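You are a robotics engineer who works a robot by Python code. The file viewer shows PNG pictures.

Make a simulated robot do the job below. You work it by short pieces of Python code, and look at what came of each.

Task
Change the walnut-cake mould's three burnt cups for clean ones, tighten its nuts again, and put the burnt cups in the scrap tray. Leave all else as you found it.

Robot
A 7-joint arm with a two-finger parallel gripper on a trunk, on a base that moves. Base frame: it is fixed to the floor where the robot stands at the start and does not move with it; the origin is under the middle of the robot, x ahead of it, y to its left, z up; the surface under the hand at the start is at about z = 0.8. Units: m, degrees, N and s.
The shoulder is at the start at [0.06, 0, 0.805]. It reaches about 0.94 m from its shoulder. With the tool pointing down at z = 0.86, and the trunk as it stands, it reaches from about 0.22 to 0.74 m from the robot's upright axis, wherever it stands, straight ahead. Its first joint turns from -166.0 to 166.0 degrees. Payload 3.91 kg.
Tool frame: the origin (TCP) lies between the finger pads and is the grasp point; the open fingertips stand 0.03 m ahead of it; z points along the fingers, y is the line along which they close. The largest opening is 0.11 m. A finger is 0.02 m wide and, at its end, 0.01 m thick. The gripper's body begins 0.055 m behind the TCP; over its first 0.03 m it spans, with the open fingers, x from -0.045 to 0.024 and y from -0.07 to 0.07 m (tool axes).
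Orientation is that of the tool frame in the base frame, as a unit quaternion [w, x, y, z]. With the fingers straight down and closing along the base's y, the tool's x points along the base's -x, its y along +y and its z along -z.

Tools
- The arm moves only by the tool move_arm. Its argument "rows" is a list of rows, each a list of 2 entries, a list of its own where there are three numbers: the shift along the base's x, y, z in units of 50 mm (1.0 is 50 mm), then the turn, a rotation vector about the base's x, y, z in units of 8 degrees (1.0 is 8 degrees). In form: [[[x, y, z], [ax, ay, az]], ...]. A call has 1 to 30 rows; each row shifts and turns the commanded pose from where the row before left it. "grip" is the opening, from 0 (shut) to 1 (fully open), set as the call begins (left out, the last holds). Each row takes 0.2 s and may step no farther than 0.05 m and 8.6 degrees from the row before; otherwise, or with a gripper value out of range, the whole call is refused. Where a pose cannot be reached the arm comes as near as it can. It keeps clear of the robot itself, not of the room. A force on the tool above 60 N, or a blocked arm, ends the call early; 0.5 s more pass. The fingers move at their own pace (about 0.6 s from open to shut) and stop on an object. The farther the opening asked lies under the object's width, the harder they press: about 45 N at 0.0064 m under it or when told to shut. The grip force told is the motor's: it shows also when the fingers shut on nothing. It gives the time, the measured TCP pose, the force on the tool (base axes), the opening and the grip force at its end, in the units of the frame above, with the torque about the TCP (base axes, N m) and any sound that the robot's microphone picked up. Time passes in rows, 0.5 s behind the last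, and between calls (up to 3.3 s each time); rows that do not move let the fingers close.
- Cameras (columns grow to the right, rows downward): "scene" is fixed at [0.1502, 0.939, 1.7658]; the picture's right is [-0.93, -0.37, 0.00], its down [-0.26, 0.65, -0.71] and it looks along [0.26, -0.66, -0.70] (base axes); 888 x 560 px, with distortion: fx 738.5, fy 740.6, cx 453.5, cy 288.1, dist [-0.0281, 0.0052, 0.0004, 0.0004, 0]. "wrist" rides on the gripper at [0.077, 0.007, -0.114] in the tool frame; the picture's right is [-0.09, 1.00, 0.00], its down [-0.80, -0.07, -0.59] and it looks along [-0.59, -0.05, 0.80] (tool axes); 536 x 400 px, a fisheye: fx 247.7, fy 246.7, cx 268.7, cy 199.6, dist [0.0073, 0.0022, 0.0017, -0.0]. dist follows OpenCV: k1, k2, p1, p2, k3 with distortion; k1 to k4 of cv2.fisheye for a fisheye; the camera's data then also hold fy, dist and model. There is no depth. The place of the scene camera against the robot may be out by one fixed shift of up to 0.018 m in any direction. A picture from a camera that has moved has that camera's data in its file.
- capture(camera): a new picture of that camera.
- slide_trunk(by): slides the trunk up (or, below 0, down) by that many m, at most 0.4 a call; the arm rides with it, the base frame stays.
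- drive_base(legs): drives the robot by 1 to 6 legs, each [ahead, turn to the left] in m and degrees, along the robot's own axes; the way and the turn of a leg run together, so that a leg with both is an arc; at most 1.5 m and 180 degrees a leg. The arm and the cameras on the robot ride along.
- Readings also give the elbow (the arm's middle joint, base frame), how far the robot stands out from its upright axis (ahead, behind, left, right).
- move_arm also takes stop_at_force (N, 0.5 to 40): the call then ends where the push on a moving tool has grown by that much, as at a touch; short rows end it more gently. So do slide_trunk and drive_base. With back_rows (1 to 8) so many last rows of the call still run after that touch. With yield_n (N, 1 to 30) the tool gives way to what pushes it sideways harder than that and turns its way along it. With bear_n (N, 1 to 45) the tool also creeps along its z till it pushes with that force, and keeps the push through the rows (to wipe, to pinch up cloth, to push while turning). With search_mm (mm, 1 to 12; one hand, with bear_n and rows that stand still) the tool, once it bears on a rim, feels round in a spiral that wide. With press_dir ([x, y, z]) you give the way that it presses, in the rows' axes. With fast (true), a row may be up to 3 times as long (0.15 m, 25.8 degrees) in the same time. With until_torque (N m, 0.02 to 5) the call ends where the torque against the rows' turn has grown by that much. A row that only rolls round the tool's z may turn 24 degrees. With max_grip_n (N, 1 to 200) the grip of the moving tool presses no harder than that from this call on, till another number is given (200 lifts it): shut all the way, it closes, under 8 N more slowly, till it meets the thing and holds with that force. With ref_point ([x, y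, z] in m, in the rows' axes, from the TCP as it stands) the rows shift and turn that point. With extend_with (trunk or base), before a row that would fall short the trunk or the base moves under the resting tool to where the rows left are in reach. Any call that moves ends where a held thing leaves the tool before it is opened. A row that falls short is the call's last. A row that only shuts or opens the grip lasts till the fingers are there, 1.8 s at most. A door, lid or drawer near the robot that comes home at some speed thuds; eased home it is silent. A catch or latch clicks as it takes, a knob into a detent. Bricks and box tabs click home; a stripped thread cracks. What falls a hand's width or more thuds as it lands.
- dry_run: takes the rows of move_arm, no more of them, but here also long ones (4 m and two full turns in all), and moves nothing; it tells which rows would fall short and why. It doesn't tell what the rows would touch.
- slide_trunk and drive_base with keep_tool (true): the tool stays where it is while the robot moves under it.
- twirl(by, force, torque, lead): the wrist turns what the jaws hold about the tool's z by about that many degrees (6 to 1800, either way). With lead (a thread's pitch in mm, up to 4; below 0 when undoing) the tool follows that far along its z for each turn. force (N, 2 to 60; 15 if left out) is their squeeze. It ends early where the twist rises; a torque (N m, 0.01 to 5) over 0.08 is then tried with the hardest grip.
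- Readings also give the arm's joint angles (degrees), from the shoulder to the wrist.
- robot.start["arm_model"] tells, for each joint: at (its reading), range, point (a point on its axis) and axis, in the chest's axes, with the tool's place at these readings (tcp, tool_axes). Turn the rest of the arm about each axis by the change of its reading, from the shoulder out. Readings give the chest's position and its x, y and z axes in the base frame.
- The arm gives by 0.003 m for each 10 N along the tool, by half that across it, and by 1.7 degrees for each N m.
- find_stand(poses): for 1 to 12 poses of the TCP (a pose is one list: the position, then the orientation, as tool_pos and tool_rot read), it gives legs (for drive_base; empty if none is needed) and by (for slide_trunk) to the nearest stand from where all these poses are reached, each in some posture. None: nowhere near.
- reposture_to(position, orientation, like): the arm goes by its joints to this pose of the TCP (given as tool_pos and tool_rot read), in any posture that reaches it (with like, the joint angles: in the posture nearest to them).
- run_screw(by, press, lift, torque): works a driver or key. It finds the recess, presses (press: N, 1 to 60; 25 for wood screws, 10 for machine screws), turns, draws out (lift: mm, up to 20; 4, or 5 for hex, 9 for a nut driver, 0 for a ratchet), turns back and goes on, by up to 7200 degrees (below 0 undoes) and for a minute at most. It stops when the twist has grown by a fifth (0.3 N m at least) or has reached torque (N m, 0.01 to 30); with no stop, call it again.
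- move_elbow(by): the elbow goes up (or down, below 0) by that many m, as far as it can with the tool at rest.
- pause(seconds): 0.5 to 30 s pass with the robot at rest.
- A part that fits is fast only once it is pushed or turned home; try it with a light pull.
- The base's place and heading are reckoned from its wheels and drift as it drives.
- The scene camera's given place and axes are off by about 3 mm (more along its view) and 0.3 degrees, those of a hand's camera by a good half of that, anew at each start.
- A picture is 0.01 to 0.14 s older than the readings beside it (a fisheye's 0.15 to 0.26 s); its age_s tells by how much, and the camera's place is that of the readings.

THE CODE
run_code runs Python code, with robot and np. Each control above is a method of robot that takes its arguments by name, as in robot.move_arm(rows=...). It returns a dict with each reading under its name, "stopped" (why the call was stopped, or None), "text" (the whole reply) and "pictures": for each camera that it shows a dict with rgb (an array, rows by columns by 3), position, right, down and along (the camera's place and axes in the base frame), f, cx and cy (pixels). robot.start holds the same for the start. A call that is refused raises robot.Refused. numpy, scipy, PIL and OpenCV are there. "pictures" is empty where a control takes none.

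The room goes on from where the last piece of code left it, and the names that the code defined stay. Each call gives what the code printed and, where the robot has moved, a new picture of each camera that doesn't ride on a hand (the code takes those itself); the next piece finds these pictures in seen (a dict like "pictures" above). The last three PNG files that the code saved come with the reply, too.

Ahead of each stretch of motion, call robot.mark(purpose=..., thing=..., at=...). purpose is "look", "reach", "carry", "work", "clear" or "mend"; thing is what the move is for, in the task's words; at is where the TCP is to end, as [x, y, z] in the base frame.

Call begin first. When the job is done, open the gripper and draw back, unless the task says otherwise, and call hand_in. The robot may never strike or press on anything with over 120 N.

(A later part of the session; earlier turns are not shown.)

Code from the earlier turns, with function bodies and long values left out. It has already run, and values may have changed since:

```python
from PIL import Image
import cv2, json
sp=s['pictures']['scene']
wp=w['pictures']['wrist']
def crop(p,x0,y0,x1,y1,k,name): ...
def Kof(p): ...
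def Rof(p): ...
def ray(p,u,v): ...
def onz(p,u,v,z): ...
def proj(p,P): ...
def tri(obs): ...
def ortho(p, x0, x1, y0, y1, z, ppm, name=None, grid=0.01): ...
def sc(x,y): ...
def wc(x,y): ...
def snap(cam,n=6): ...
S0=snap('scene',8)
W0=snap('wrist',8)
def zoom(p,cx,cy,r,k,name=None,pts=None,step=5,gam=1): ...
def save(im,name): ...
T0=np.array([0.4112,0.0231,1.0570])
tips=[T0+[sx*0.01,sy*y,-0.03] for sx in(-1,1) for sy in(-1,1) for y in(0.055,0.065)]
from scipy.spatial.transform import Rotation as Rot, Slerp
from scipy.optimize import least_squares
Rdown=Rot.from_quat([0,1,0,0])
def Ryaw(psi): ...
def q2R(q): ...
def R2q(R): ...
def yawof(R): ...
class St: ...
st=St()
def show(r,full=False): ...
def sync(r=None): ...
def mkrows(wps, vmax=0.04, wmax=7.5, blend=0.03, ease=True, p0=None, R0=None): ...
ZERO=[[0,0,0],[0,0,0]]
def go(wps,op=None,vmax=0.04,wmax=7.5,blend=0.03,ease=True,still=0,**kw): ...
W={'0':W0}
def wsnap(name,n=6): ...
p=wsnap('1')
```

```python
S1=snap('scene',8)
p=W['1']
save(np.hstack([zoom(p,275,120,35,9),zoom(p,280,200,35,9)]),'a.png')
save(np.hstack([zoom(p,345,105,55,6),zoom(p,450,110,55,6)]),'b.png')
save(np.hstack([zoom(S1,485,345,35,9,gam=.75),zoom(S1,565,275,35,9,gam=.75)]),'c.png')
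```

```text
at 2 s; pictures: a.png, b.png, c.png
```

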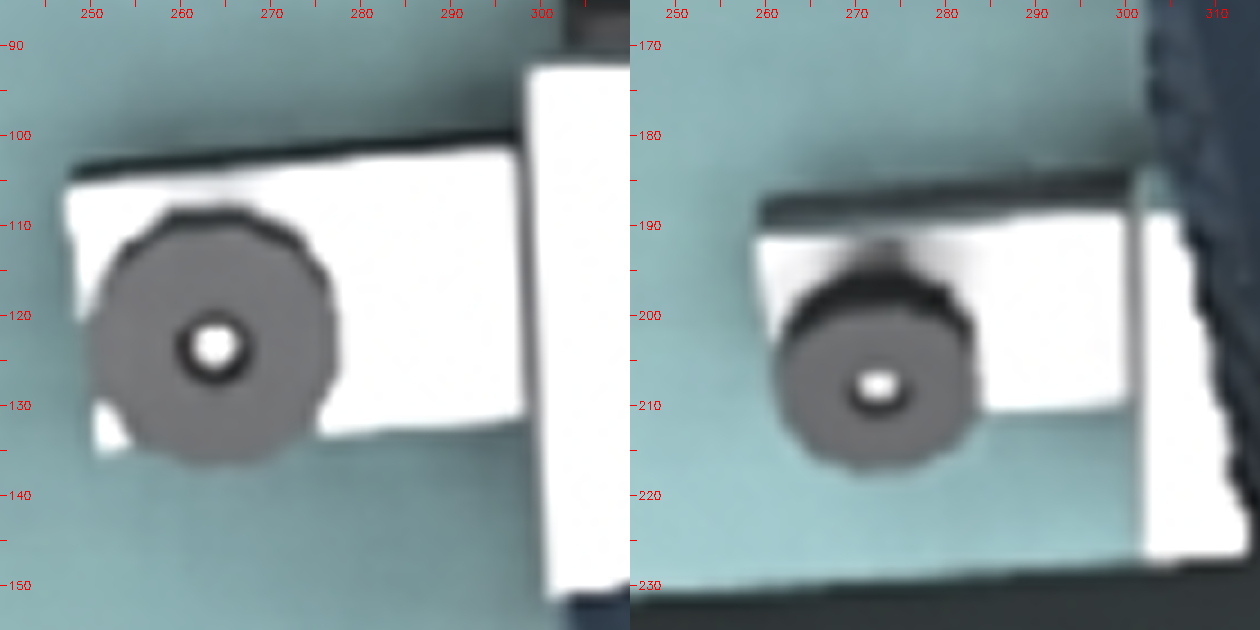

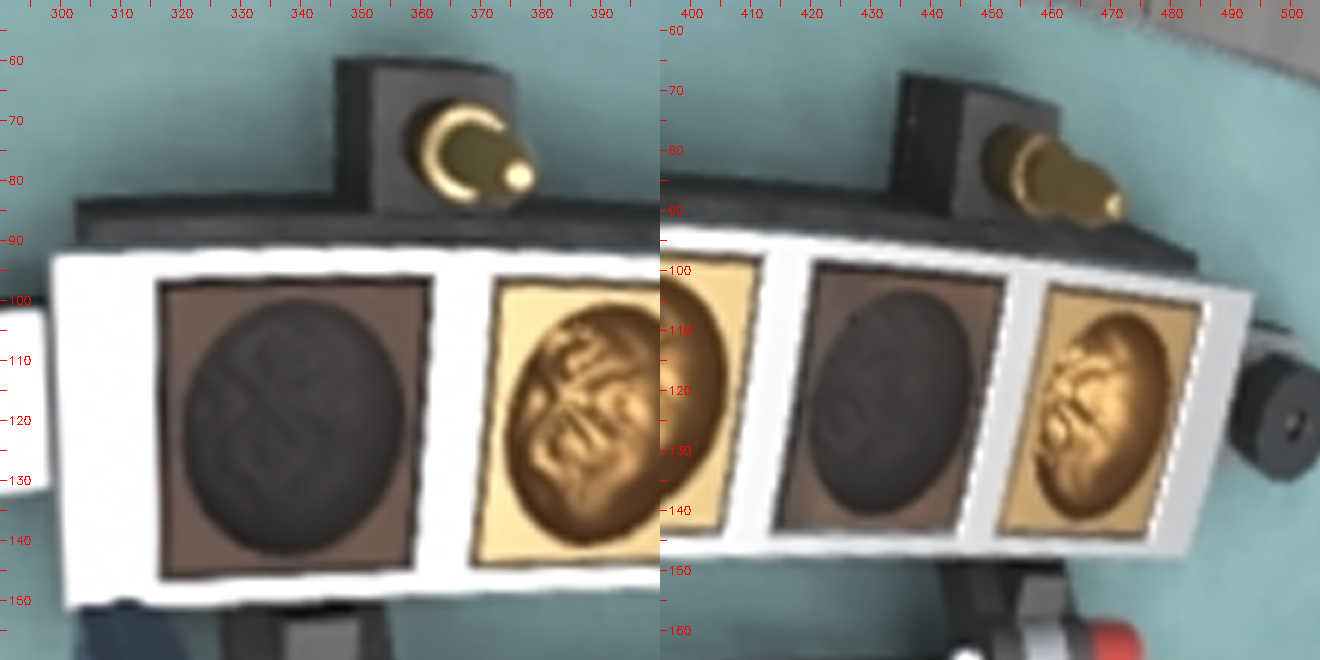

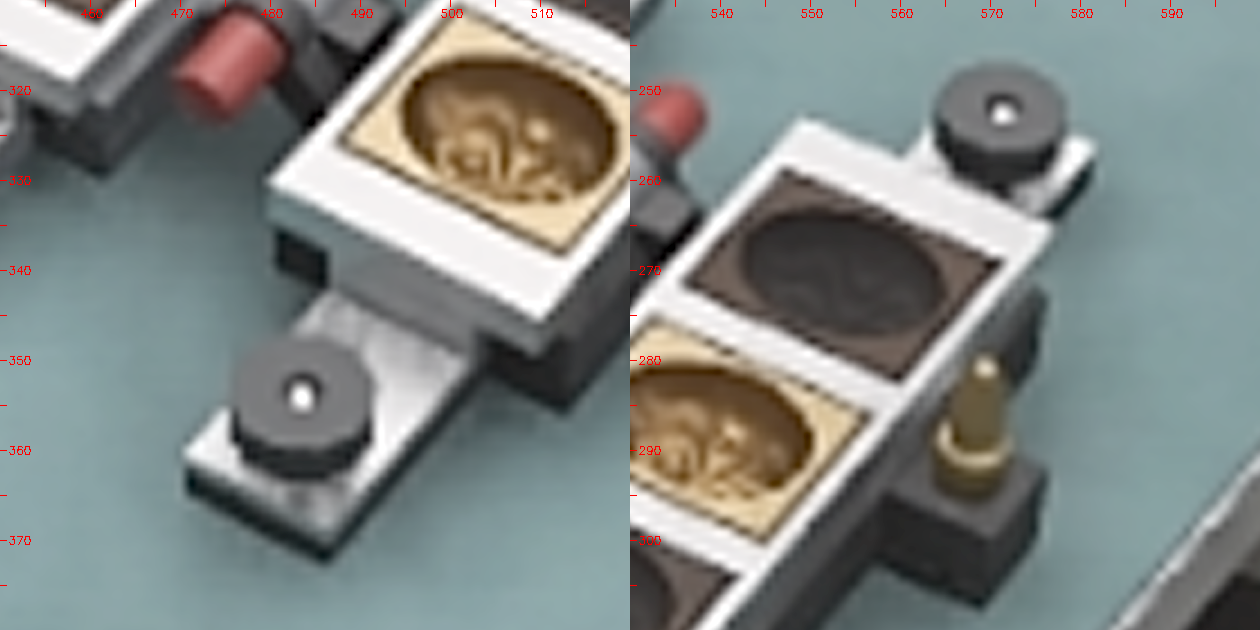

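```python
from scipy.ndimage import map_coordinates
def gray(p): return p['rgb'].astype(float).mean(2)
def blob(p,u,v,r=3.0):
    g=gray(p)
    for _ in range(5):
        xs=np.arange(-r,r+.01,.25); X,Y=np.meshgrid(xs,xs); m=np.hypot(X,Y)<=r
        I=map_coordinates(g,[v+Y,u+X],order=1); thr=(I[m].max()+np.percentile(I[m],25))/2
        w=np.clip(I-thr,0,None)*m; u+=(w*X).sum()/w.sum(); v+=(w*Y).sum()/w.sum()
    return u,v
obs={'NR':[(W['0'],162,53.6),(W['1'],263.8,123.4),(S1,571.3,252.5)],
'FR':[(W['0'],162.2,120.6),(W['1'],272.4,207.7),(S1,524,232)],
'NL':[(W['0'],374,81.8),(S1,483.5,354)],'FL':[(W['0'],355.4,144.4),(S1,432.2,327.4)],
'pR':[(W['0'],230.2,22.8),(W['1'],376.5,79.2),(S1,569.5,280.8)],'pL':[(W['0'],319,35),(W['1'],470.7,89),(S1,538.8,317.6)]}
for k,o in obs.items():
    o[:]=[(p,*blob(p,u,v,2.5 if p is not W['1'] else 3.5)) for p,u,v in o]
    print(k,[np.round(x[1:],2) for x in o], tri(o), tri(o[:2]))
p=W['1']
print(tri([(p,298.3,92.3),(W['0'],140+219/5-.4,5+141/5-.4)]),tri([(p,300.8,151.5),(W['0'],140+208/5-.4,5+352/5-.4)]))
print(tri([(p,493.8,103.5),(W['0'],140+1101/5-.4,5+262/5-.4)]),tri([(p,482.5,147.6),(W['0'],140+1054/5-.4,5+459/5-.4)]))
ortho(p,0.27,0.56,-0.18,0.22,0.833,3000,'a.png'); ortho(W['0'],0.27,0.56,-0.18,0.22,0.833,3000,'b.png'); ortho(S1,0.27,0.56,-0.18,0.22,0.833,3000,'c.png');
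```

```text
NR [array([161.82,  53.54]), array([263.89, 123.23]), array([571.37, 252.82])] (array([ 0.32552761, -0.12111651,  0.82295316]), array([0.00138237, 0.00250703, 0.00309714])) (array([ 0.32492292, -0.12242163,  0.81672385]), array([6.08430148e-05, 6.08430148e-05]))
FR [array([162.1 , 120.77]), array([272.55, 207.67]), array([523.93, 232.23])] (array([ 0.42836868, -0.14646549,  0.82014045]), array([0.00197625, 0.00246401, 0.00420668])) (array([ 0.42796695, -0.14677824,  0.816424  ]), array([0.00017094, 0.00017094]))
NL [array([374.04,  82.  ]), array([483.51, 354.18])] (array([0.3961738 , 0.17618463, 0.82237118]), array([0.00248098, 0.00248098])) (array([0.3961738 , 0.17618463, 0.82237118]), array([0.00248098, 0.00248098]))
FL [array([355.26, 144.58]), array([432.24, 327.62])] (array([0.49867016, 0.15261146, 0.82117259]), array([0.00303484, 0.00303484])) (array([0.49867016, 0.15261146, 0.82117259]), array([0.00303484, 0.00303484]))
pR [array([230.21,  22.44]), array([376.55,  79.3 ]), array([569.45, 280.89])] (array([ 0.30404319, -0.0158414 ,  0.85112371]), array([0.00139896, 0.0023485 , 0.00280207])) (array([ 0.30302503, -0.01516566,  0.84639291]), array([3.57710024e-05, 3.57710024e-05]))
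pL [array([319.19,  34.93]), array([470.49,  89.1 ]), array([538.65, 317.7 ])] (array([0.3288046 , 0.08942855, 0.84983332]), array([0.00172375, 0.0025275 , 0.00321217])) (array([0.32788341, 0.09162887, 0.84525306]), array([0.00021058, 0.00021058]))
(array([ 0.30307503, -0.08232069,  0.82541999]), array([0.00010651, 0.00010651])) (array([ 0.36232957, -0.09613797,  0.82477924]), array([0.0002003, 0.0002003]))
(array([0.35767237, 0.1515741 , 0.82521987]), array([0.00043943, 0.00043943])) (array([0.41624597, 0.13882594, 0.82442711]), array([0.0004957, 0.0004957]))
at 2 s; pictures: a.png, b.png, c.png
```

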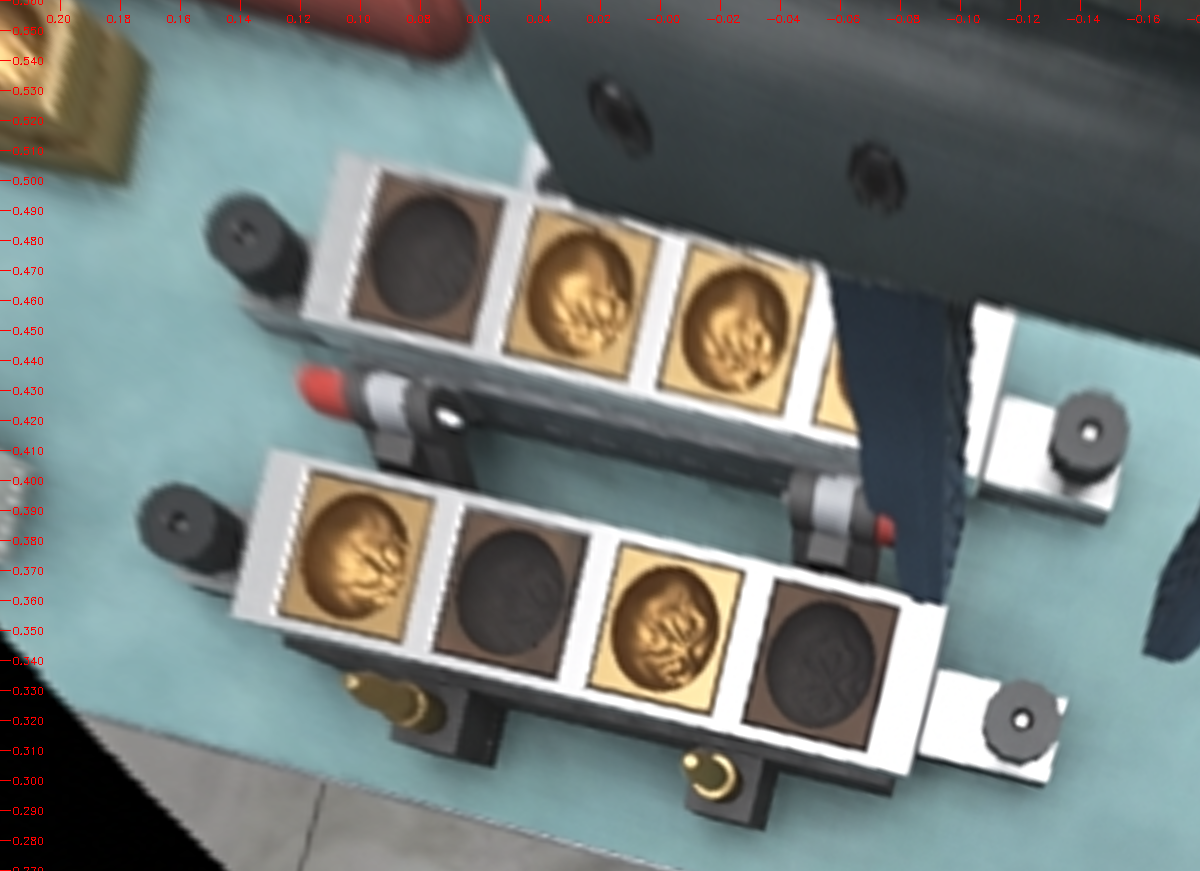

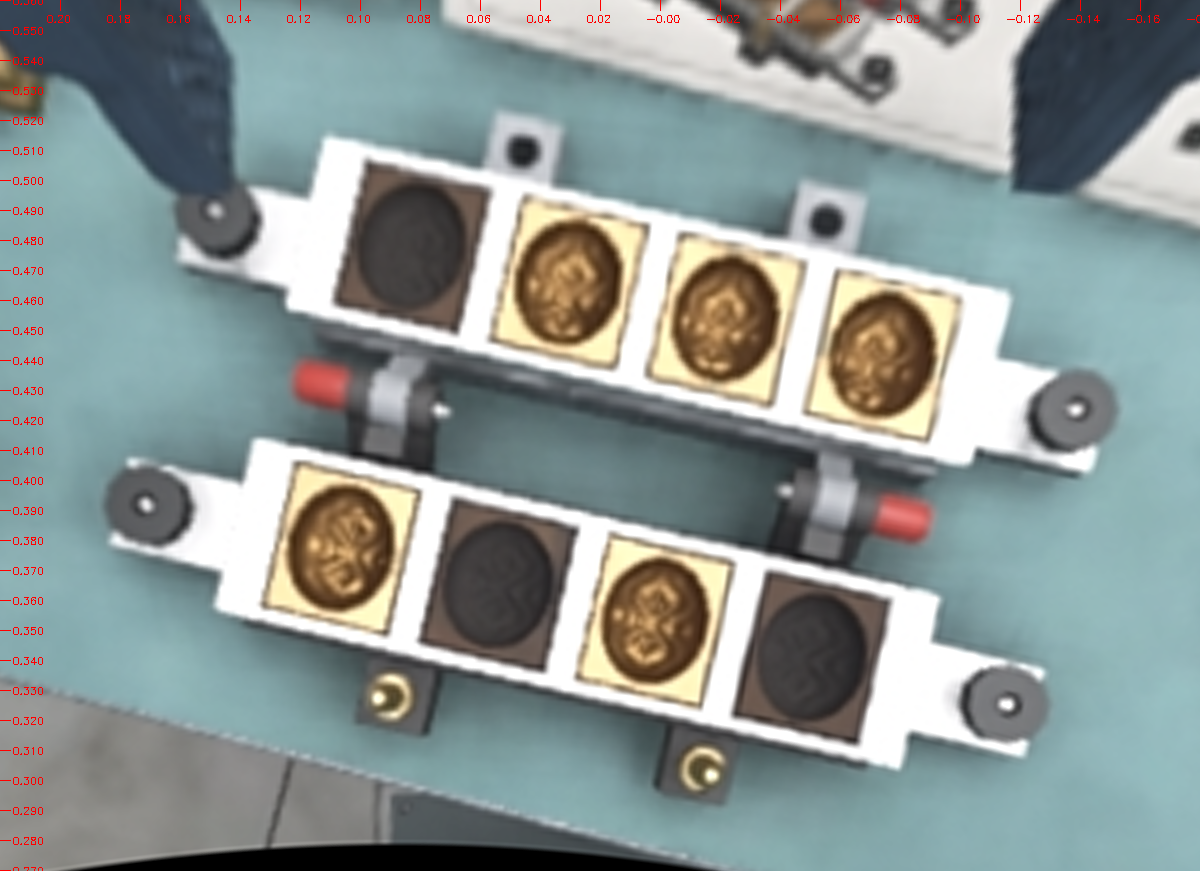

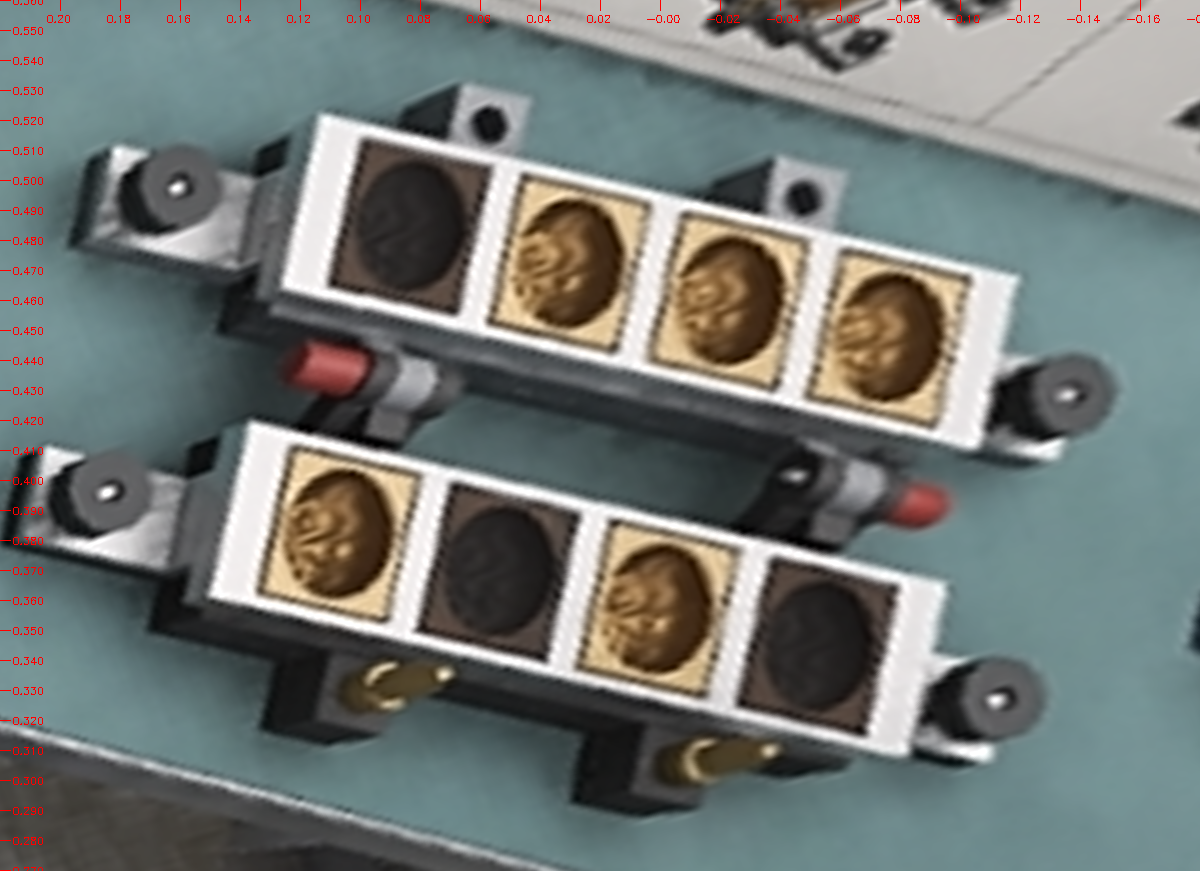

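```python
go([([0.325,-0.1222,0.878],Ryaw(-103.3))],op=0.040,wmax=8)
p=wsnap('2'); crop(p,0,0,536,400,2.5,'a.png')
S2=snap('scene',6)
```

```text
t 4.9 pos [0.326, -0.1225, 0.8782] yaw -103.49 zax [-0.0053  0.0035] F [0.2, 0.5, -0.1] M [-0.01, 0.0, 0.03] open 0.0402 gF 0.1 stopped None
    joint angles: [21.4, -12.3, -2.9, 125.1, -0.6, 67.5, 79.5] | joints allow a turn about the tool's z of: [100.0, -330.0] | trunk travel left (down, up): [-0.25, 0.36]
    cmd [ 0.325  -0.1222  0.878 ] err mm [ 1.  -0.3  0.2]
cam in tool [ 0.0766  0.007  -0.1147]
at 5 s; pictures: scene, a.png
```

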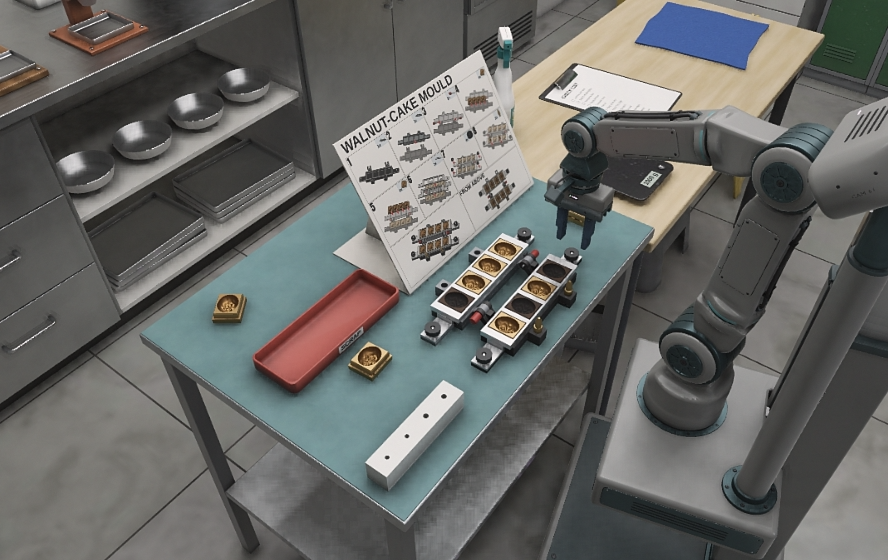

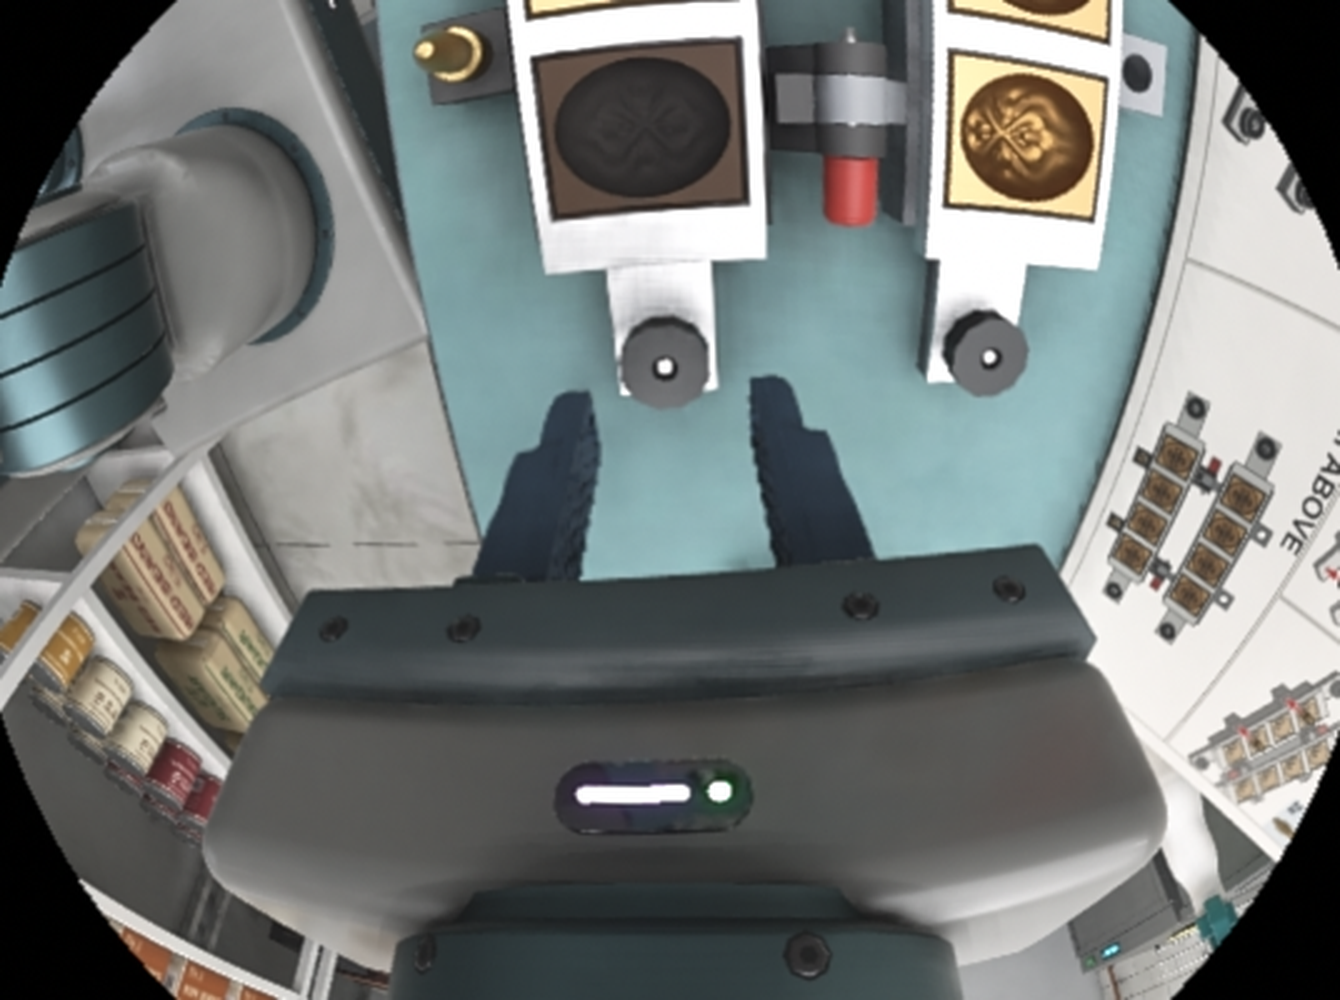

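```python
def ell(a,b,n=48):
    t=np.linspace(0,2*np.pi,n,endpoint=False); P=np.c_[a*np.cos(t),b*np.sin(t)]; N=np.c_[b*np.cos(t),a*np.sin(t)]; return P,N/np.linalg.norm(N,axis=1)[:,None]
def rect(a,b,n=12,m=0.8):
    t=np.linspace(-m,m,n); o=np.ones(n); P=np.r_[np.c_[a*o,b*t],np.c_[-a*o,b*t],np.c_[a*t,b*o],np.c_[a*t,-b*o]]
    N=np.r_[np.c_[o,0*o],np.c_[-o,0*o],np.c_[0*o,o],np.c_[0*o,-o]]; return P,N
def rot2(a): a=np.radians(a); return np.array([[np.cos(a),-np.sin(a)],[np.sin(a),np.cos(a)]])
def fitc(p,c,ang,z,shape,pol,rng=0.004,fitang=False,g=None,mask=None,ridge=False):
    # shape local x = direction ang (deg); pol=+1: brighter outside, 0: any
    g=gray(p) if g is None else g; P,N=shape; x=np.zeros(5); c=np.array(c[:2],float)
    if mask is not None: k=mask(P,N); P,N=P[k],N[k]
    def model(x): R=rot2(ang+x[2]*50); Q=P+N*(N[:,:1]**2*x[3]+N[:,1:]**2*x[4]); return Q@R.T+c+x[:2],N@R.T
    for it,rg in enumerate([rng,rng*.6,min(rng*.6,0.0015)]):
        Q,Nw=model(x); s=np.arange(-rg,rg+1e-9,0.0001)
        G=Q[:,None]+Nw[:,None]*s[None,:,None]; uv=proj(p,np.c_[G.reshape(-1,2),np.full(G.size//2,z)])
        I=map_coordinates(g,[uv[:,1],uv[:,0]],order=3,mode='nearest').reshape(len(Q),-1)
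        from scipy.ndimage import gaussian_filter1d as gf
        D=-gf(I,2,axis=1,mode='nearest') if ridge else gf(I,2,axis=1,order=1,mode='nearest')
        if not ridge: D=D*pol if pol else abs(D)
        k=D.argmax(1); E=Q+Nw*s[k][:,None]; ok=(k>0)&(k<len(s)-1)
        def f(x):
            Q,Nw=model(x); return np.r_[((E-Q)*Nw).sum(1)[ok]/0.0002,x[2]/(1 if fitang else 1e-6),x[3]/0.003,x[4]/0.003]
        r=least_squares(f,x,loss='cauchy',x_scale=1e-3); x=r.x
    res=r.fun[:-3]*0.2
    return dict(c=np.r_[c+x[:2],z],ang=ang+x[2]*50,d=x[3:]*1e3,med=np.median(abs(res)),n=int((abs(res)<.4).sum()),N=len(P),E=np.c_[E,np.full(len(E),z)])
AV=-13.3; V=np.r_[rot2(AV)[:,0],0]; U=np.r_[rot2(AV)[:,1],0]
C=np.array([0.4115,0.016,0]); ZF=0.825
def M(u,v,z=0): return C+U*u+V*v+np.array([0,0,z])
cups={('N%d'%i):(-0.081+0.054*i,-0.053) for i in range(4)}; cups.update({('F%d'%i):(-0.081+0.054*i,0.053) for i in range(4)})
burnt={'N0','N2','F3'}
vis={'0':list(cups),'1':['N0','N1','N2','N3','F1','F2','F3'],'2':['N0','F0'],'S':list(cups)}
W['S']=S1
OBS=[]
for n,ks in vis.items():
    p=W[n]
    for k in ks:
        c=M(*cups[k]); z=ZF
        if n=='S': c=c+[0.007,-0.008,0]
        f=fitc(p,c,AV,z,rect(0.0255,0.022) if k in burnt else ell(0.0215,0.0185),1,rng=0.005 if k in burnt else 0.004)
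        print(n,k,np.round(f['c'],4),np.round(f['d'],2),round(f['med'],2),f['n'])
        if f['n']>25: OBS.append((n,k,proj(p,f['c'])[0],0.2))
```

```text
0 N0 [ 0.3412 -0.0524  0.825 ] [0.31 0.31] 0.12 47
0 N1 [0.3536 0.0011 0.825 ] [ 0.32 -0.24] 0.09 48
0 N2 [0.3659 0.0546 0.825 ] [0.3  0.31] 0.1 48
0 N3 [0.3784 0.1083 0.825 ] [ 0.41 -0.22] 0.1 47
0 F0 [ 0.4442 -0.0765  0.825 ] [ 0.08 -0.27] 0.13 45
0 F1 [ 0.4566 -0.0229  0.825 ] [ 0.16 -0.29] 0.16 46
0 F2 [0.4691 0.0306 0.825 ] [ 0.13 -0.15] 0.17 46
0 F3 [0.4813 0.0841 0.825 ] [-0.06  0.25] 0.15 46
1 N0 [ 0.3417 -0.052   0.825 ] [0.57 0.45] 0.1 48
1 N1 [0.3542 0.0018 0.825 ] [0.6  0.08] 0.1 47
1 N2 [0.3667 0.0551 0.825 ] [0.76 0.46] 0.1 48
1 N3 [0.3792 0.1091 0.825 ] [ 0.7  -0.01] 0.11 37
1 F1 [ 0.4576 -0.0225  0.825 ] [0.74 0.01] 0.12 41
1 F2 [0.4698 0.0311 0.825 ] [0.64 0.08] 0.15 40
1 F3 [0.4824 0.0843 0.825 ] [0.73 0.31] 0.17 37
2 N0 [ 0.3411 -0.0523  0.825 ] [1.18 1.05] 0.14 44
2 F0 [ 0.4459 -0.0789  0.825 ] [1.1  0.44] 0.07 48
S N0 [ 0.3464 -0.061   0.825 ] [0.81 0.68] 0.11 40
S N1 [ 0.3588 -0.0073  0.825 ] [ 0.78 -0.15] 0.2 32
S N2 [0.3715 0.0464 0.825 ] [0.78 0.68] 0.13 44
S N3 [0.3841 0.1    0.825 ] [ 0.64 -0.05] 0.18 43
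S F0 [ 0.4502 -0.0849  0.825 ] [ 0.69 -0.14] 0.22 34
S F1 [ 0.4626 -0.0315  0.825 ] [ 0.52 -0.01] 0.24 30
S F2 [0.4749 0.0227 0.825 ] [ 0.66 -0.03] 0.22 32
S F3 [0.4876 0.0763 0.825 ] [0.57 0.78] 0.11 46
at 5 s; pictures: none, as the robot has not moved
```

```python
for k,o in obs.items():
    for p,u,v in o:
        n='S' if p is S1 else '0' if p is W['0'] else '1'
        OBS.append((n,k,np.array([u,v]),0.25))
p=W['2']
for k,(u,v) in {'NR':(665/2.5,367/2.5),'FR':(989/2.5,357/2.5),'pR':(423/2.5,50/2.5)}.items():
    OBS.append(('2',k,np.array(blob(p,u-.3,v-.3,4)),0.3 if k!='pR' else .6)); print(OBS[-1])
for n in '012': print(n,np.round(W[n]['tR'].inv().apply(W[n]['position']-W[n]['tp']),4),np.round((W[n]['tR'].inv()*Rot.from_matrix(Rof(W[n]))).as_rotvec(degrees=True),2))
Rct=(W['0']['tR'].inv()*Rot.from_matrix(Rof(W['0']))); tct=np.array([0.0767,0.0068,-0.1146])
def adj(p,dt,dr,nt=np.zeros(3),nr=np.zeros(3)):
    q=dict(p); R=Rot.from_matrix(Rof(p))
    if p['model']=='fisheye':
        Rt=R*Rct.inv(); tp=np.array(p['position'])-Rt.apply(tct)
        Rt=Rot.from_rotvec(nr)*Rt; tp=tp+nt
        q['position']=tp+Rt.apply(tct+dt); Rm=(Rt*Rot.from_rotvec(dr)*Rct).as_matrix(); q['tcp']=tp; q['Rt']=Rt
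    else:
        q['position']=np.array(p['position'])+dt; Rm=(Rot.from_rotvec(dr)*R).as_matrix()
    q['right'],q['down'],q['along']=Rm.T; return q
def ba(OBS,sp_=0.0004,sr_=0.12,verbose=True,extra=None):
    views=sorted({o[0] for o in OBS if o[0]!='S'}); names=sorted({o[1] for o in OBS})
    X0={k:tri([(W[n],*uv) for n,kk,uv,s in OBS if kk==k])[0] for k in names}
    x0=np.r_[np.zeros(12+6*len(views)),np.concatenate([X0[k] for k in names])]
    def unpack(x):
        cams={'S':adj(W['S'],x[6:9],x[9:12])}
        for i,n in enumerate(views): cams[n]=adj(W[n],x[0:3],x[3:6],x[12+6*i:15+6*i],x[15+6*i:18+6*i])
        o=12+6*len(views); return cams,{k:x[o+3*i:o+3*i+3] for i,k in enumerate(names)}
    byv={n:[o for o in OBS if o[0]==n] for n in views+['S']}
    def f(x):
        cams,X=unpack(x); r=[]
        for n,os_ in byv.items():
            r.append(((proj(cams[n],[X[o[1]] for o in os_])-np.array([o[2] for o in os_]))/np.array([o[3] for o in os_])[:,None]).ravel())
        r+= [x[0:3]/0.0015,x[3:6]/np.radians(.2),x[6:9]/0.01,x[9:12]/np.radians(.3)]
        for i in range(len(views)): r+=[x[12+6*i:15+6*i]/sp_,x[15+6*i:18+6*i]/np.radians(sr_)]
        for h in 'NF':
            zs=np.array([X[h+str(i)][2] for i in range(4)]); r.append((zs-zs.mean())/0.0002)
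        r.append([(X['NR'][2]-X['NL'][2])/0.0003,(X['FR'][2]-X['FL'][2])/0.0003])
        if extra: r.append(extra(x,cams,X))
        return np.concatenate(r)
    r=least_squares(f,x0,x_scale=1e-3,loss='soft_l1',f_scale=2); x=r.x; cams,X=unpack(x)
    cov=np.linalg.inv(r.jac.T@r.jac); sd=np.sqrt(np.diag(cov))
    if verbose:
        print('cost',r.cost,len(r.fun)-len(x)); print('wrist',np.round(x[:3]*1e3,2),np.round(sd[:3]*1e3,2),np.round(np.degrees(x[3:6]),2)); print('scene',np.round(x[6:9]*1e3,2),np.round(np.degrees(x[9:12]),2))
        for i,n in enumerate(views): print(n,np.round(x[12+6*i:15+6*i]*1e3,2),np.round(np.degrees(x[15+6*i:18+6*i]),2),'tcp',np.round(cams[n]['tcp'],4),'cmd',np.round(W[n]['cp'],4))
        o=12+6*len(views)
        for i,k in enumerate(names): print(k,np.round(X[k],4),np.round(sd[o+3*i:o+3*i+3]*1e3,1))
    return x,cams,X
cal,cams,X=ba(OBS)
for n,k,uv,s_ in OBS:
    e=proj(cams[n],X[k])[0]-uv
    if np.hypot(*e)>0.3: print(n,k,np.round(e,2))
```

```text
('2', 'NR', array([265.55215792, 146.21598384]), 0.3)
('2', 'FR', array([395.2959431 , 142.30540658]), 0.3)
('2', 'pR', array([169.87916718,  19.27311445]), 0.6)
0 [ 0.0768  0.0062 -0.1149] [-27.5  -30.17  91.56]
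1 [ 0.0767  0.0067 -0.1144] [-27.57 -30.21  91.49]
2 [ 0.0766  0.007  -0.1147] [-27.6  -30.11  91.47]
cost 19.540509086241826 56
wrist [ 0.36  0.11 -0.21] [0.61 0.59 1.5 ] [ 0.01 -0.01 -0.04]
scene [ -1.67  -2.13 -11.81] [-0.14 -0.04 -0.12]
0 [-0.11 -0.19  0.16] [-0.07 -0.   -0.16] tcp [0.4111 0.0223 1.057 ] cmd [0.4112 0.0231 1.057 ]
1 [0.13 0.19 0.4 ] [ 0.13 -0.02 -0.09] tcp [ 0.3246 -0.1169  0.9354] cmd [ 0.325 -0.117  0.935]
2 [-0.02  0.01 -0.64] [-0.    0.06  0.75] tcp [ 0.3264 -0.1227  0.8777] cmd [ 0.325  -0.1222  0.878 ]
F0 [ 0.443  -0.0763  0.8285] [0.7 0.6 1.8]
F1 [ 0.4551 -0.0229  0.8286] [0.7 0.6 1.8]
F2 [0.4674 0.0302 0.8285] [0.8 0.7 1.8]
F3 [0.4799 0.083  0.8285] [0.9 0.8 1.8]
FL [0.4963 0.1527 0.8192] [1.1 1.  1.9]
FR [ 0.4264 -0.146   0.8192] [0.7 0.7 1.9]
N0 [ 0.3405 -0.0518  0.8286] [0.5 0.4 1.8]
N1 [0.3529 0.0012 0.8287] [0.5 0.5 1.8]
N2 [0.3653 0.054  0.8286] [0.6 0.6 1.8]
N3 [0.3778 0.1072 0.8287] [0.7 0.7 1.8]
NL [0.3941 0.1767 0.8196] [0.9 1.  1.8]
NR [ 0.324  -0.1215  0.8197] [0.5 0.5 1.8]
pL [0.3275 0.0908 0.848 ] [0.6 0.7 1.8]
pR [ 0.3027 -0.015   0.8483] [0.5 0.5 1.7]
2 NR [ 0.28 -0.13]
2 pR [-0.14  0.52]
at 5 s; pictures: none, as the robot has not moved
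```

```python
p=W['2']
def tool2w(p,pts,dt=np.zeros(3),dr=np.zeros(3)):
    R=Rot.from_matrix(Rof(p))*Rct.inv(); tp=np.array(p['position'])-R.apply(tct); return tp+R.apply(np.array(pts,float))
h=0.0201
pts=tool2w(p,[[sx*0.01,sy*h,z] for sx in(-1,1) for sy in(-1,1) for z in(0.03,0.02,0.01,0,-0.01)])
save(np.hstack([zoom(p,228,190,45,7,pts=proj(p,pts),gam=.5),zoom(p,315,185,45,7,pts=proj(p,pts),gam=.5)]),'a.png')
save(np.hstack([zoom(p,266,140,35,9),zoom(p,392,138,35,9)]),'b.png')
tipsw=lambda p,h:[p['tp']+p['tR'].apply([sx*0.01,sy*y,z]) for sx in(-1,1) for sy in(-1,1) for y in(h,h+.01) for z in (0.03,)]
save(np.hstack([zoom(cams['S']|{'rgb':S2['rgb']},578,222,35,9,pts=proj(cams['S'],tipsw(p,h)),gam=.6),zoom(cams['S']|{'rgb':S1['rgb']},572,205,35,9,pts=proj(cams['S'],tipsw(W['1'],.022)),gam=.6)]),'c.png')
```

```text
at 5 s; pictures: a.png, b.png, c.png
```

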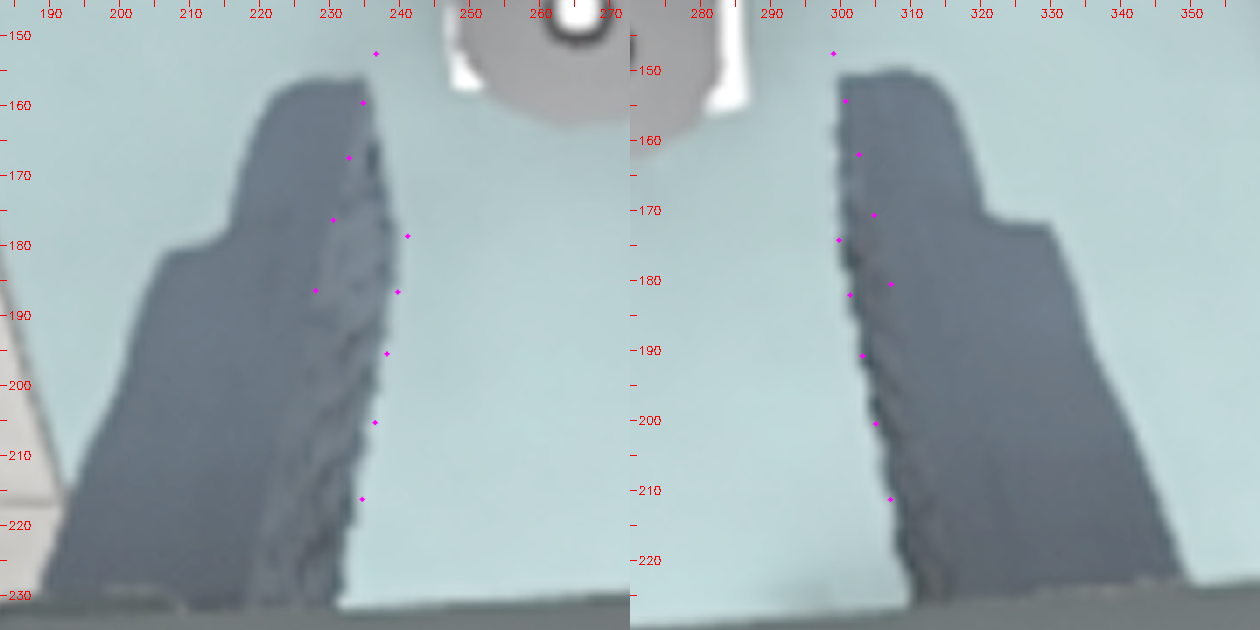

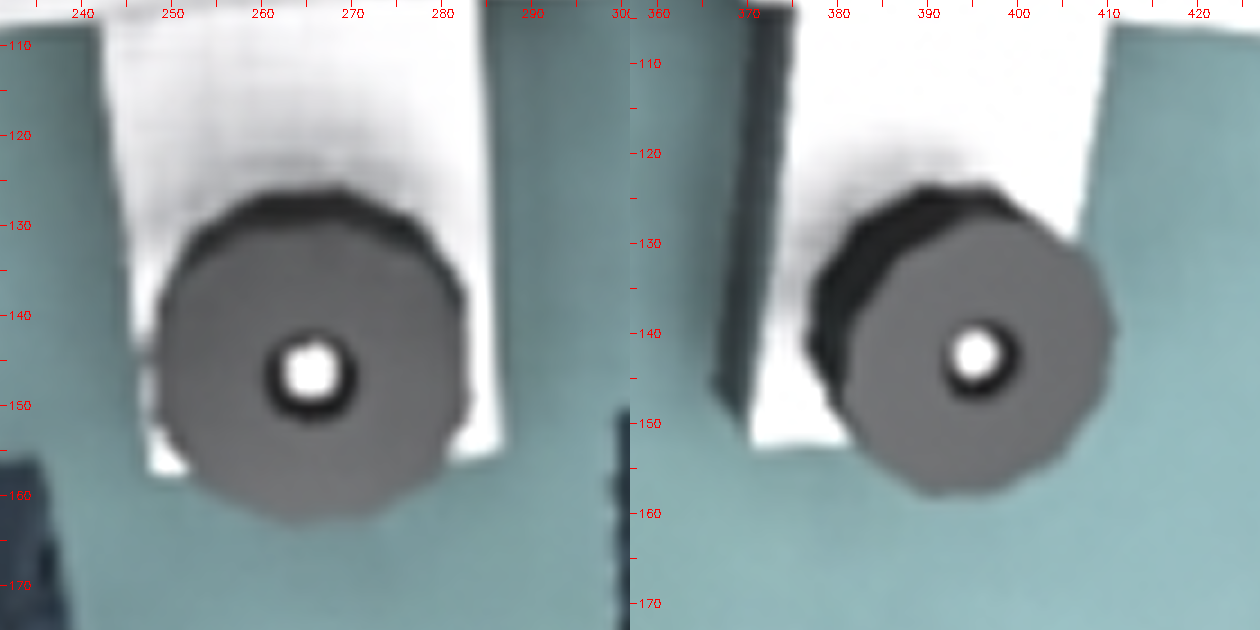

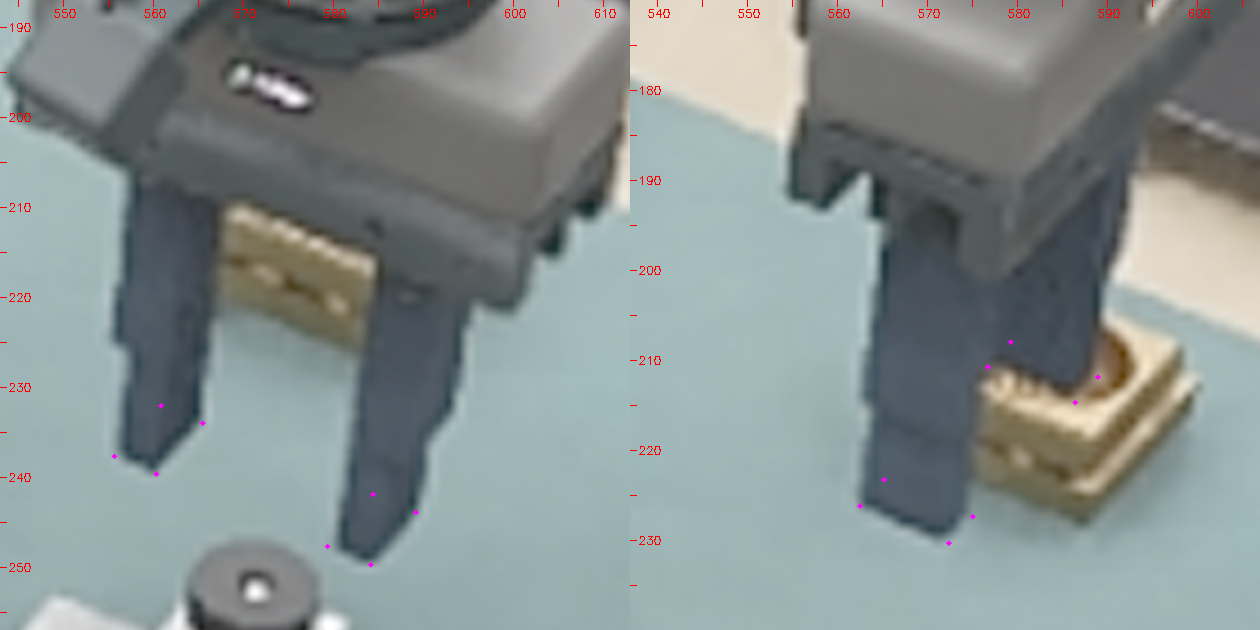

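```python
print('tab corners',tri([(cams['2'],247.8,157.7),(cams['1'],247.2,106)]),tri([(cams['2'],286.7,155),(cams['1'],250.7,135.5)]))
print('tab corner S',tri([(cams['1'],247.2,106),(cams['S'],581.5,256.3)]))
def nutfit(p,c,z,R=0.0132):
    f=fitc(p,c,0,z,ell(0.0038,0.0038,24),1,rng=0.0012)
    return f
for n in '12': 
    f=nutfit(cams[n],X['NR'],0.8207); print(n,f['c'],f['d'],f['n'])
go([([0.3232,-0.1212,0.8425],None)],vmax=0.015,still=1)
p=wsnap('3')
q=adj(p,cal[:3],cal[3:6])
save(zoom(p,268,160,60,8,pts=proj(q,[q['tcp']+q['Rt'].apply([0,0,z]) for z in (0.02,0.025,0.03)])),'a.png')
```

```text
tab corners (array([ 0.3047921 , -0.13230863,  0.80792922]), array([0.00038448, 0.00038448])) (array([ 0.33632587, -0.14019493,  0.80702193]), array([0.00050773, 0.00050773]))
tab corner S (array([ 0.30550755, -0.13283805,  0.80691653]), array([0.00027047, 0.00027047]))
1 [ 0.324196  -0.1215882  0.8207   ] [0.44320127 0.41261663] 24
2 [ 0.32375989 -0.12153072  0.8207    ] [0.12691708 0.48964847] 24
t 6.2 pos [0.3227, -0.122, 0.8443] yaw -103.32 zax [-0.0053  0.0035] F [-0.6, 0.6, -0.6] M [-0.01, -0.02, 0.01] open 0.0402 gF 0.1 stopped None
    joint angles: [21.4, -10.7, -3.0, 129.8, -0.6, 61.1, 79.3] | joints allow a turn about the tool's z of: [100.0, -330.0] | trunk travel left (down, up): [-0.25, 0.36]
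    cmd [ 0.3232 -0.1212  0.8425] err mm [-0.5 -0.8  1.8]
cam in tool [ 0.0777  0.0077 -0.1122]
at 6 s; pictures: scene, a.png
```

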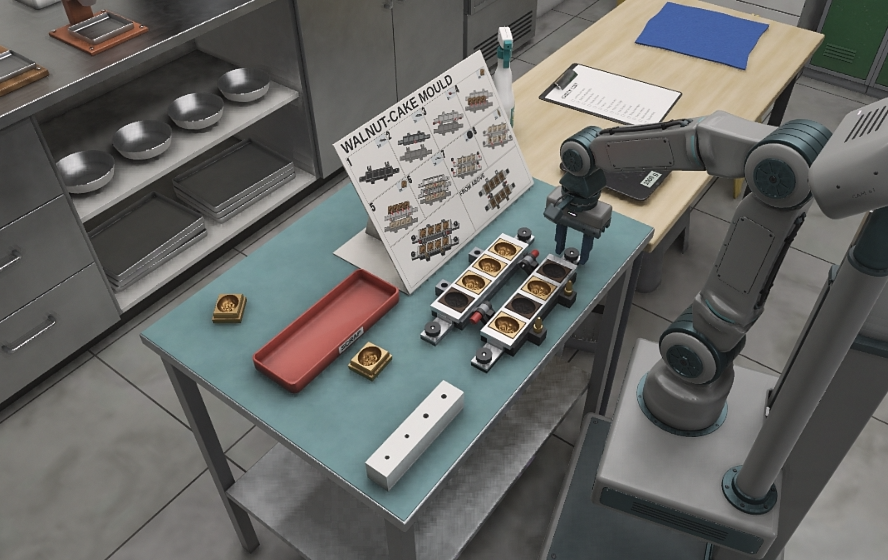

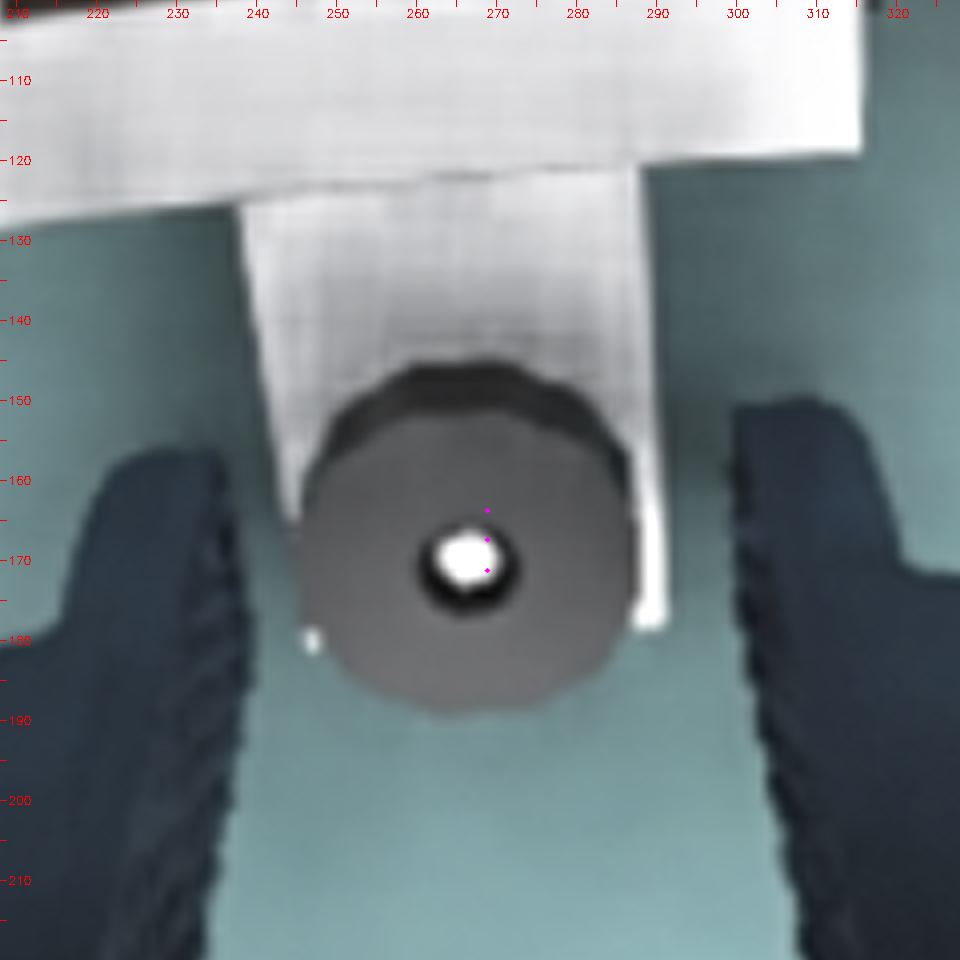

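```python
CALT=np.array([0.0004,0.0004,-0.0002]); CALR=np.zeros(3)
def cam(name): return adj(W[name],CALT,CALR)
def intool(q,P): return q['Rt'].inv().apply(np.array(P)-q['tcp'])
for n in '0123':
    q=cam(n); print(n,np.round(q['tcp'],4),np.round(W[n]['cp'],4),round(yawof(q['Rt']),2),np.round(q['Rt'].as_matrix()[:2,2],4))
q=cam('3')
f=fitc(q,onz(q,266.6,171,0.8207),0,0.8207,ell(0.004,0.004,24),1,rng=0.0012); print(f['c'],f['d'],f['n'],intool(q,f['c']))
f=fitc(q,f['c'],0,0.8207,ell(0.0133,0.0133,48),0,rng=0.0012); print(f['c'],f['d'],f['n'],intool(q,f['c']))
f=fitc(q,X['N0'],AV,0.8286,rect(0.0258,0.0222),1,rng=0.003,fitang=True); print(f['c'],f['ang'],f['d'],f['n'])
crop(q,0,0,536,400,2,'a.png')
```

```text
0 [0.4112 0.0225 1.0568] [0.4112 0.0231 1.057 ] 0.11 [0. 0.]
1 [ 0.3245 -0.1171  0.935 ] [ 0.325 -0.117  0.935] -13.26 [ 0.0033 -0.0006]
2 [ 0.3264 -0.1228  0.8783] [ 0.325  -0.1222  0.878 ] -103.37 [-0.0044  0.0025]
3 [ 0.324  -0.1216  0.842 ] [ 0.3232 -0.1212  0.8425] -103.23 [-0.0045  0.0011]
[ 0.3226207  -0.12156108  0.8207    ] [0.05774254 0.42750368] 24 [-0.00030408 -0.00125501  0.02133288]
[ 0.32241681 -0.12177737  0.8207    ] [0.84433474 0.71871074] 44 [-0.00056128 -0.001404    0.02133356]
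[ 0.33911906 -0.05124562  0.8286    ] -13.116333130615994 [0.44069361 0.48633008] 48
at 6 s; pictures: a.png
```

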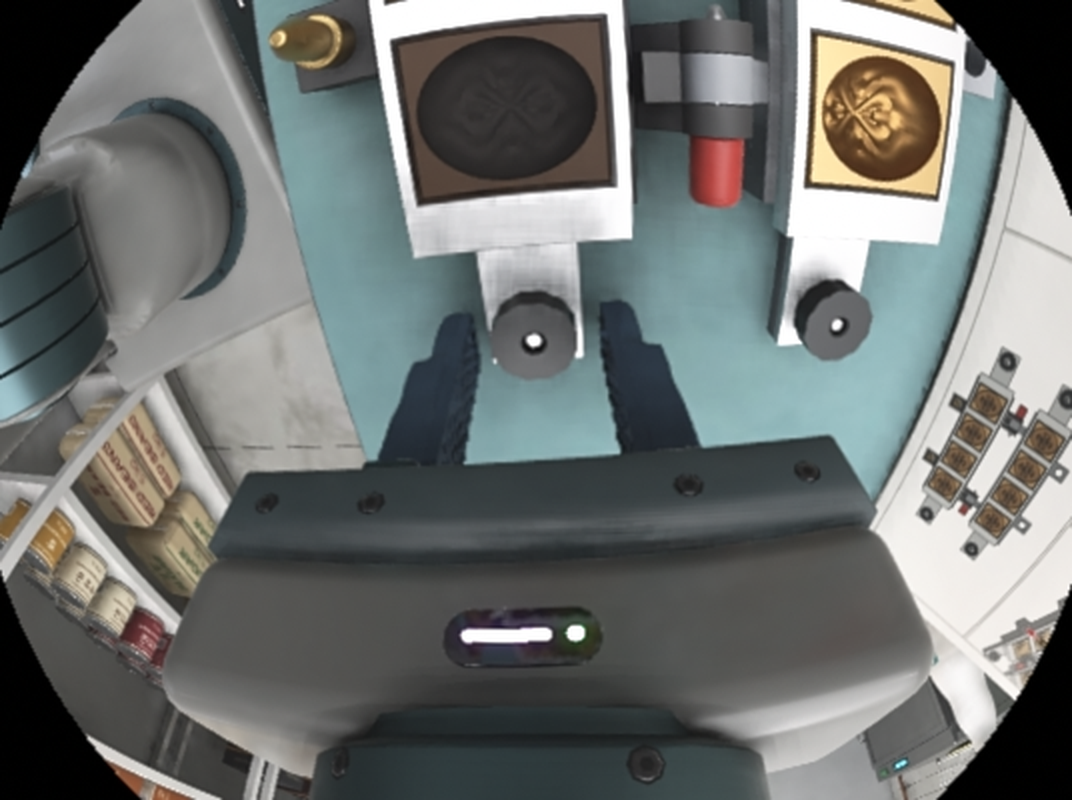

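```python
go([(st.p-0.0013*V-0.0004*U,None)],op=0.034,ease=False)
robot.mark(purpose='work',thing='near right nut',at=list(map(float,st.p)))
r=robot.twirl(by=-360,force=25,lead=-1.0); show(r); print(r['text'])
sync(r)
p=wsnap('4'); q=cam('4'); print(q['tcp'],yawof(q['Rt']))
save(zoom(p,268,160,60,8,pts=proj(q,[q['tcp']+q['Rt'].apply([0,0,z]) for z in (0.02,0.025,0.03)])),'a.png')
```

```text
t 6.9 pos [0.3209, -0.1221, 0.8429] yaw -103.32 zax [-0.0053  0.0035] F [1.1, -0.2, -1.1] M [-0.03, -0.03, 0.01] open 0.0339 gF 0.1 stopped None
    joint angles: [21.5, -10.8, -3.1, 130.0, -0.6, 61.1, 79.1] | joints allow a turn about the tool's z of: [100.0, -330.0] | trunk travel left (down, up): [-0.25, 0.36]
    cmd [ 0.3218 -0.1213  0.8425] err mm [-0.9 -0.8  0.4]
t 30.0 pos [0.3234, -0.1185, 0.8444] yaw 76.44 zax [0.0003 0.0028] F [-0.3, 0.1, -0.2] M [0.01, -0.02, 0.01] open 0.0421 gF 0.0 stopped None
    mean force: [0.12, 0.16, 0.12] | joint angles: [-38.0, -19.8, -50.8, 130.2, -16.8, 63.7, -80.0] | trunk travel left (down, up): [-0.25, 0.36] | fingers rolled: -360.0 | strokes: 3
clock: 30.0
tool_pos: [0.3234, -0.1185, 0.8444]
tool_rot: [0.001, -0.619, 0.786, 0.001]
contact_force: [-0.3, 0.1, -0.2]
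mean force: [0.12, 0.16, 0.12]
moment: [0.01, -0.02, 0.01]
opening: 0.0421
gripper_force: 0.0
joint angles: [-38.0, -19.8, -50.8, 130.2, -16.8, 63.7, -80.0]
elbow: [-0.0079, -0.0884, 1.1726]
trunk travel left (down, up): [-0.25, 0.36]
robot x, y, heading: [0.0019, 0.0023, -0.1]
stands out: [0.383, 0.25, 0.258, 0.258]
chest position: [-0.0005, -0.0002, 0.8051]
chest axes: [[1.0, 0.0, 0.0], [0.0, 1.0, 0.0], [0.0, 0.0, 1.0]]
fingers rolled: -360.0
strokes: 3
cam in tool [ 0.0774  0.0062 -0.1136]
[ 0.32351125 -0.11916678  0.84343735] 76.65100538003941
at 30 s; pictures: scene, a.png
```

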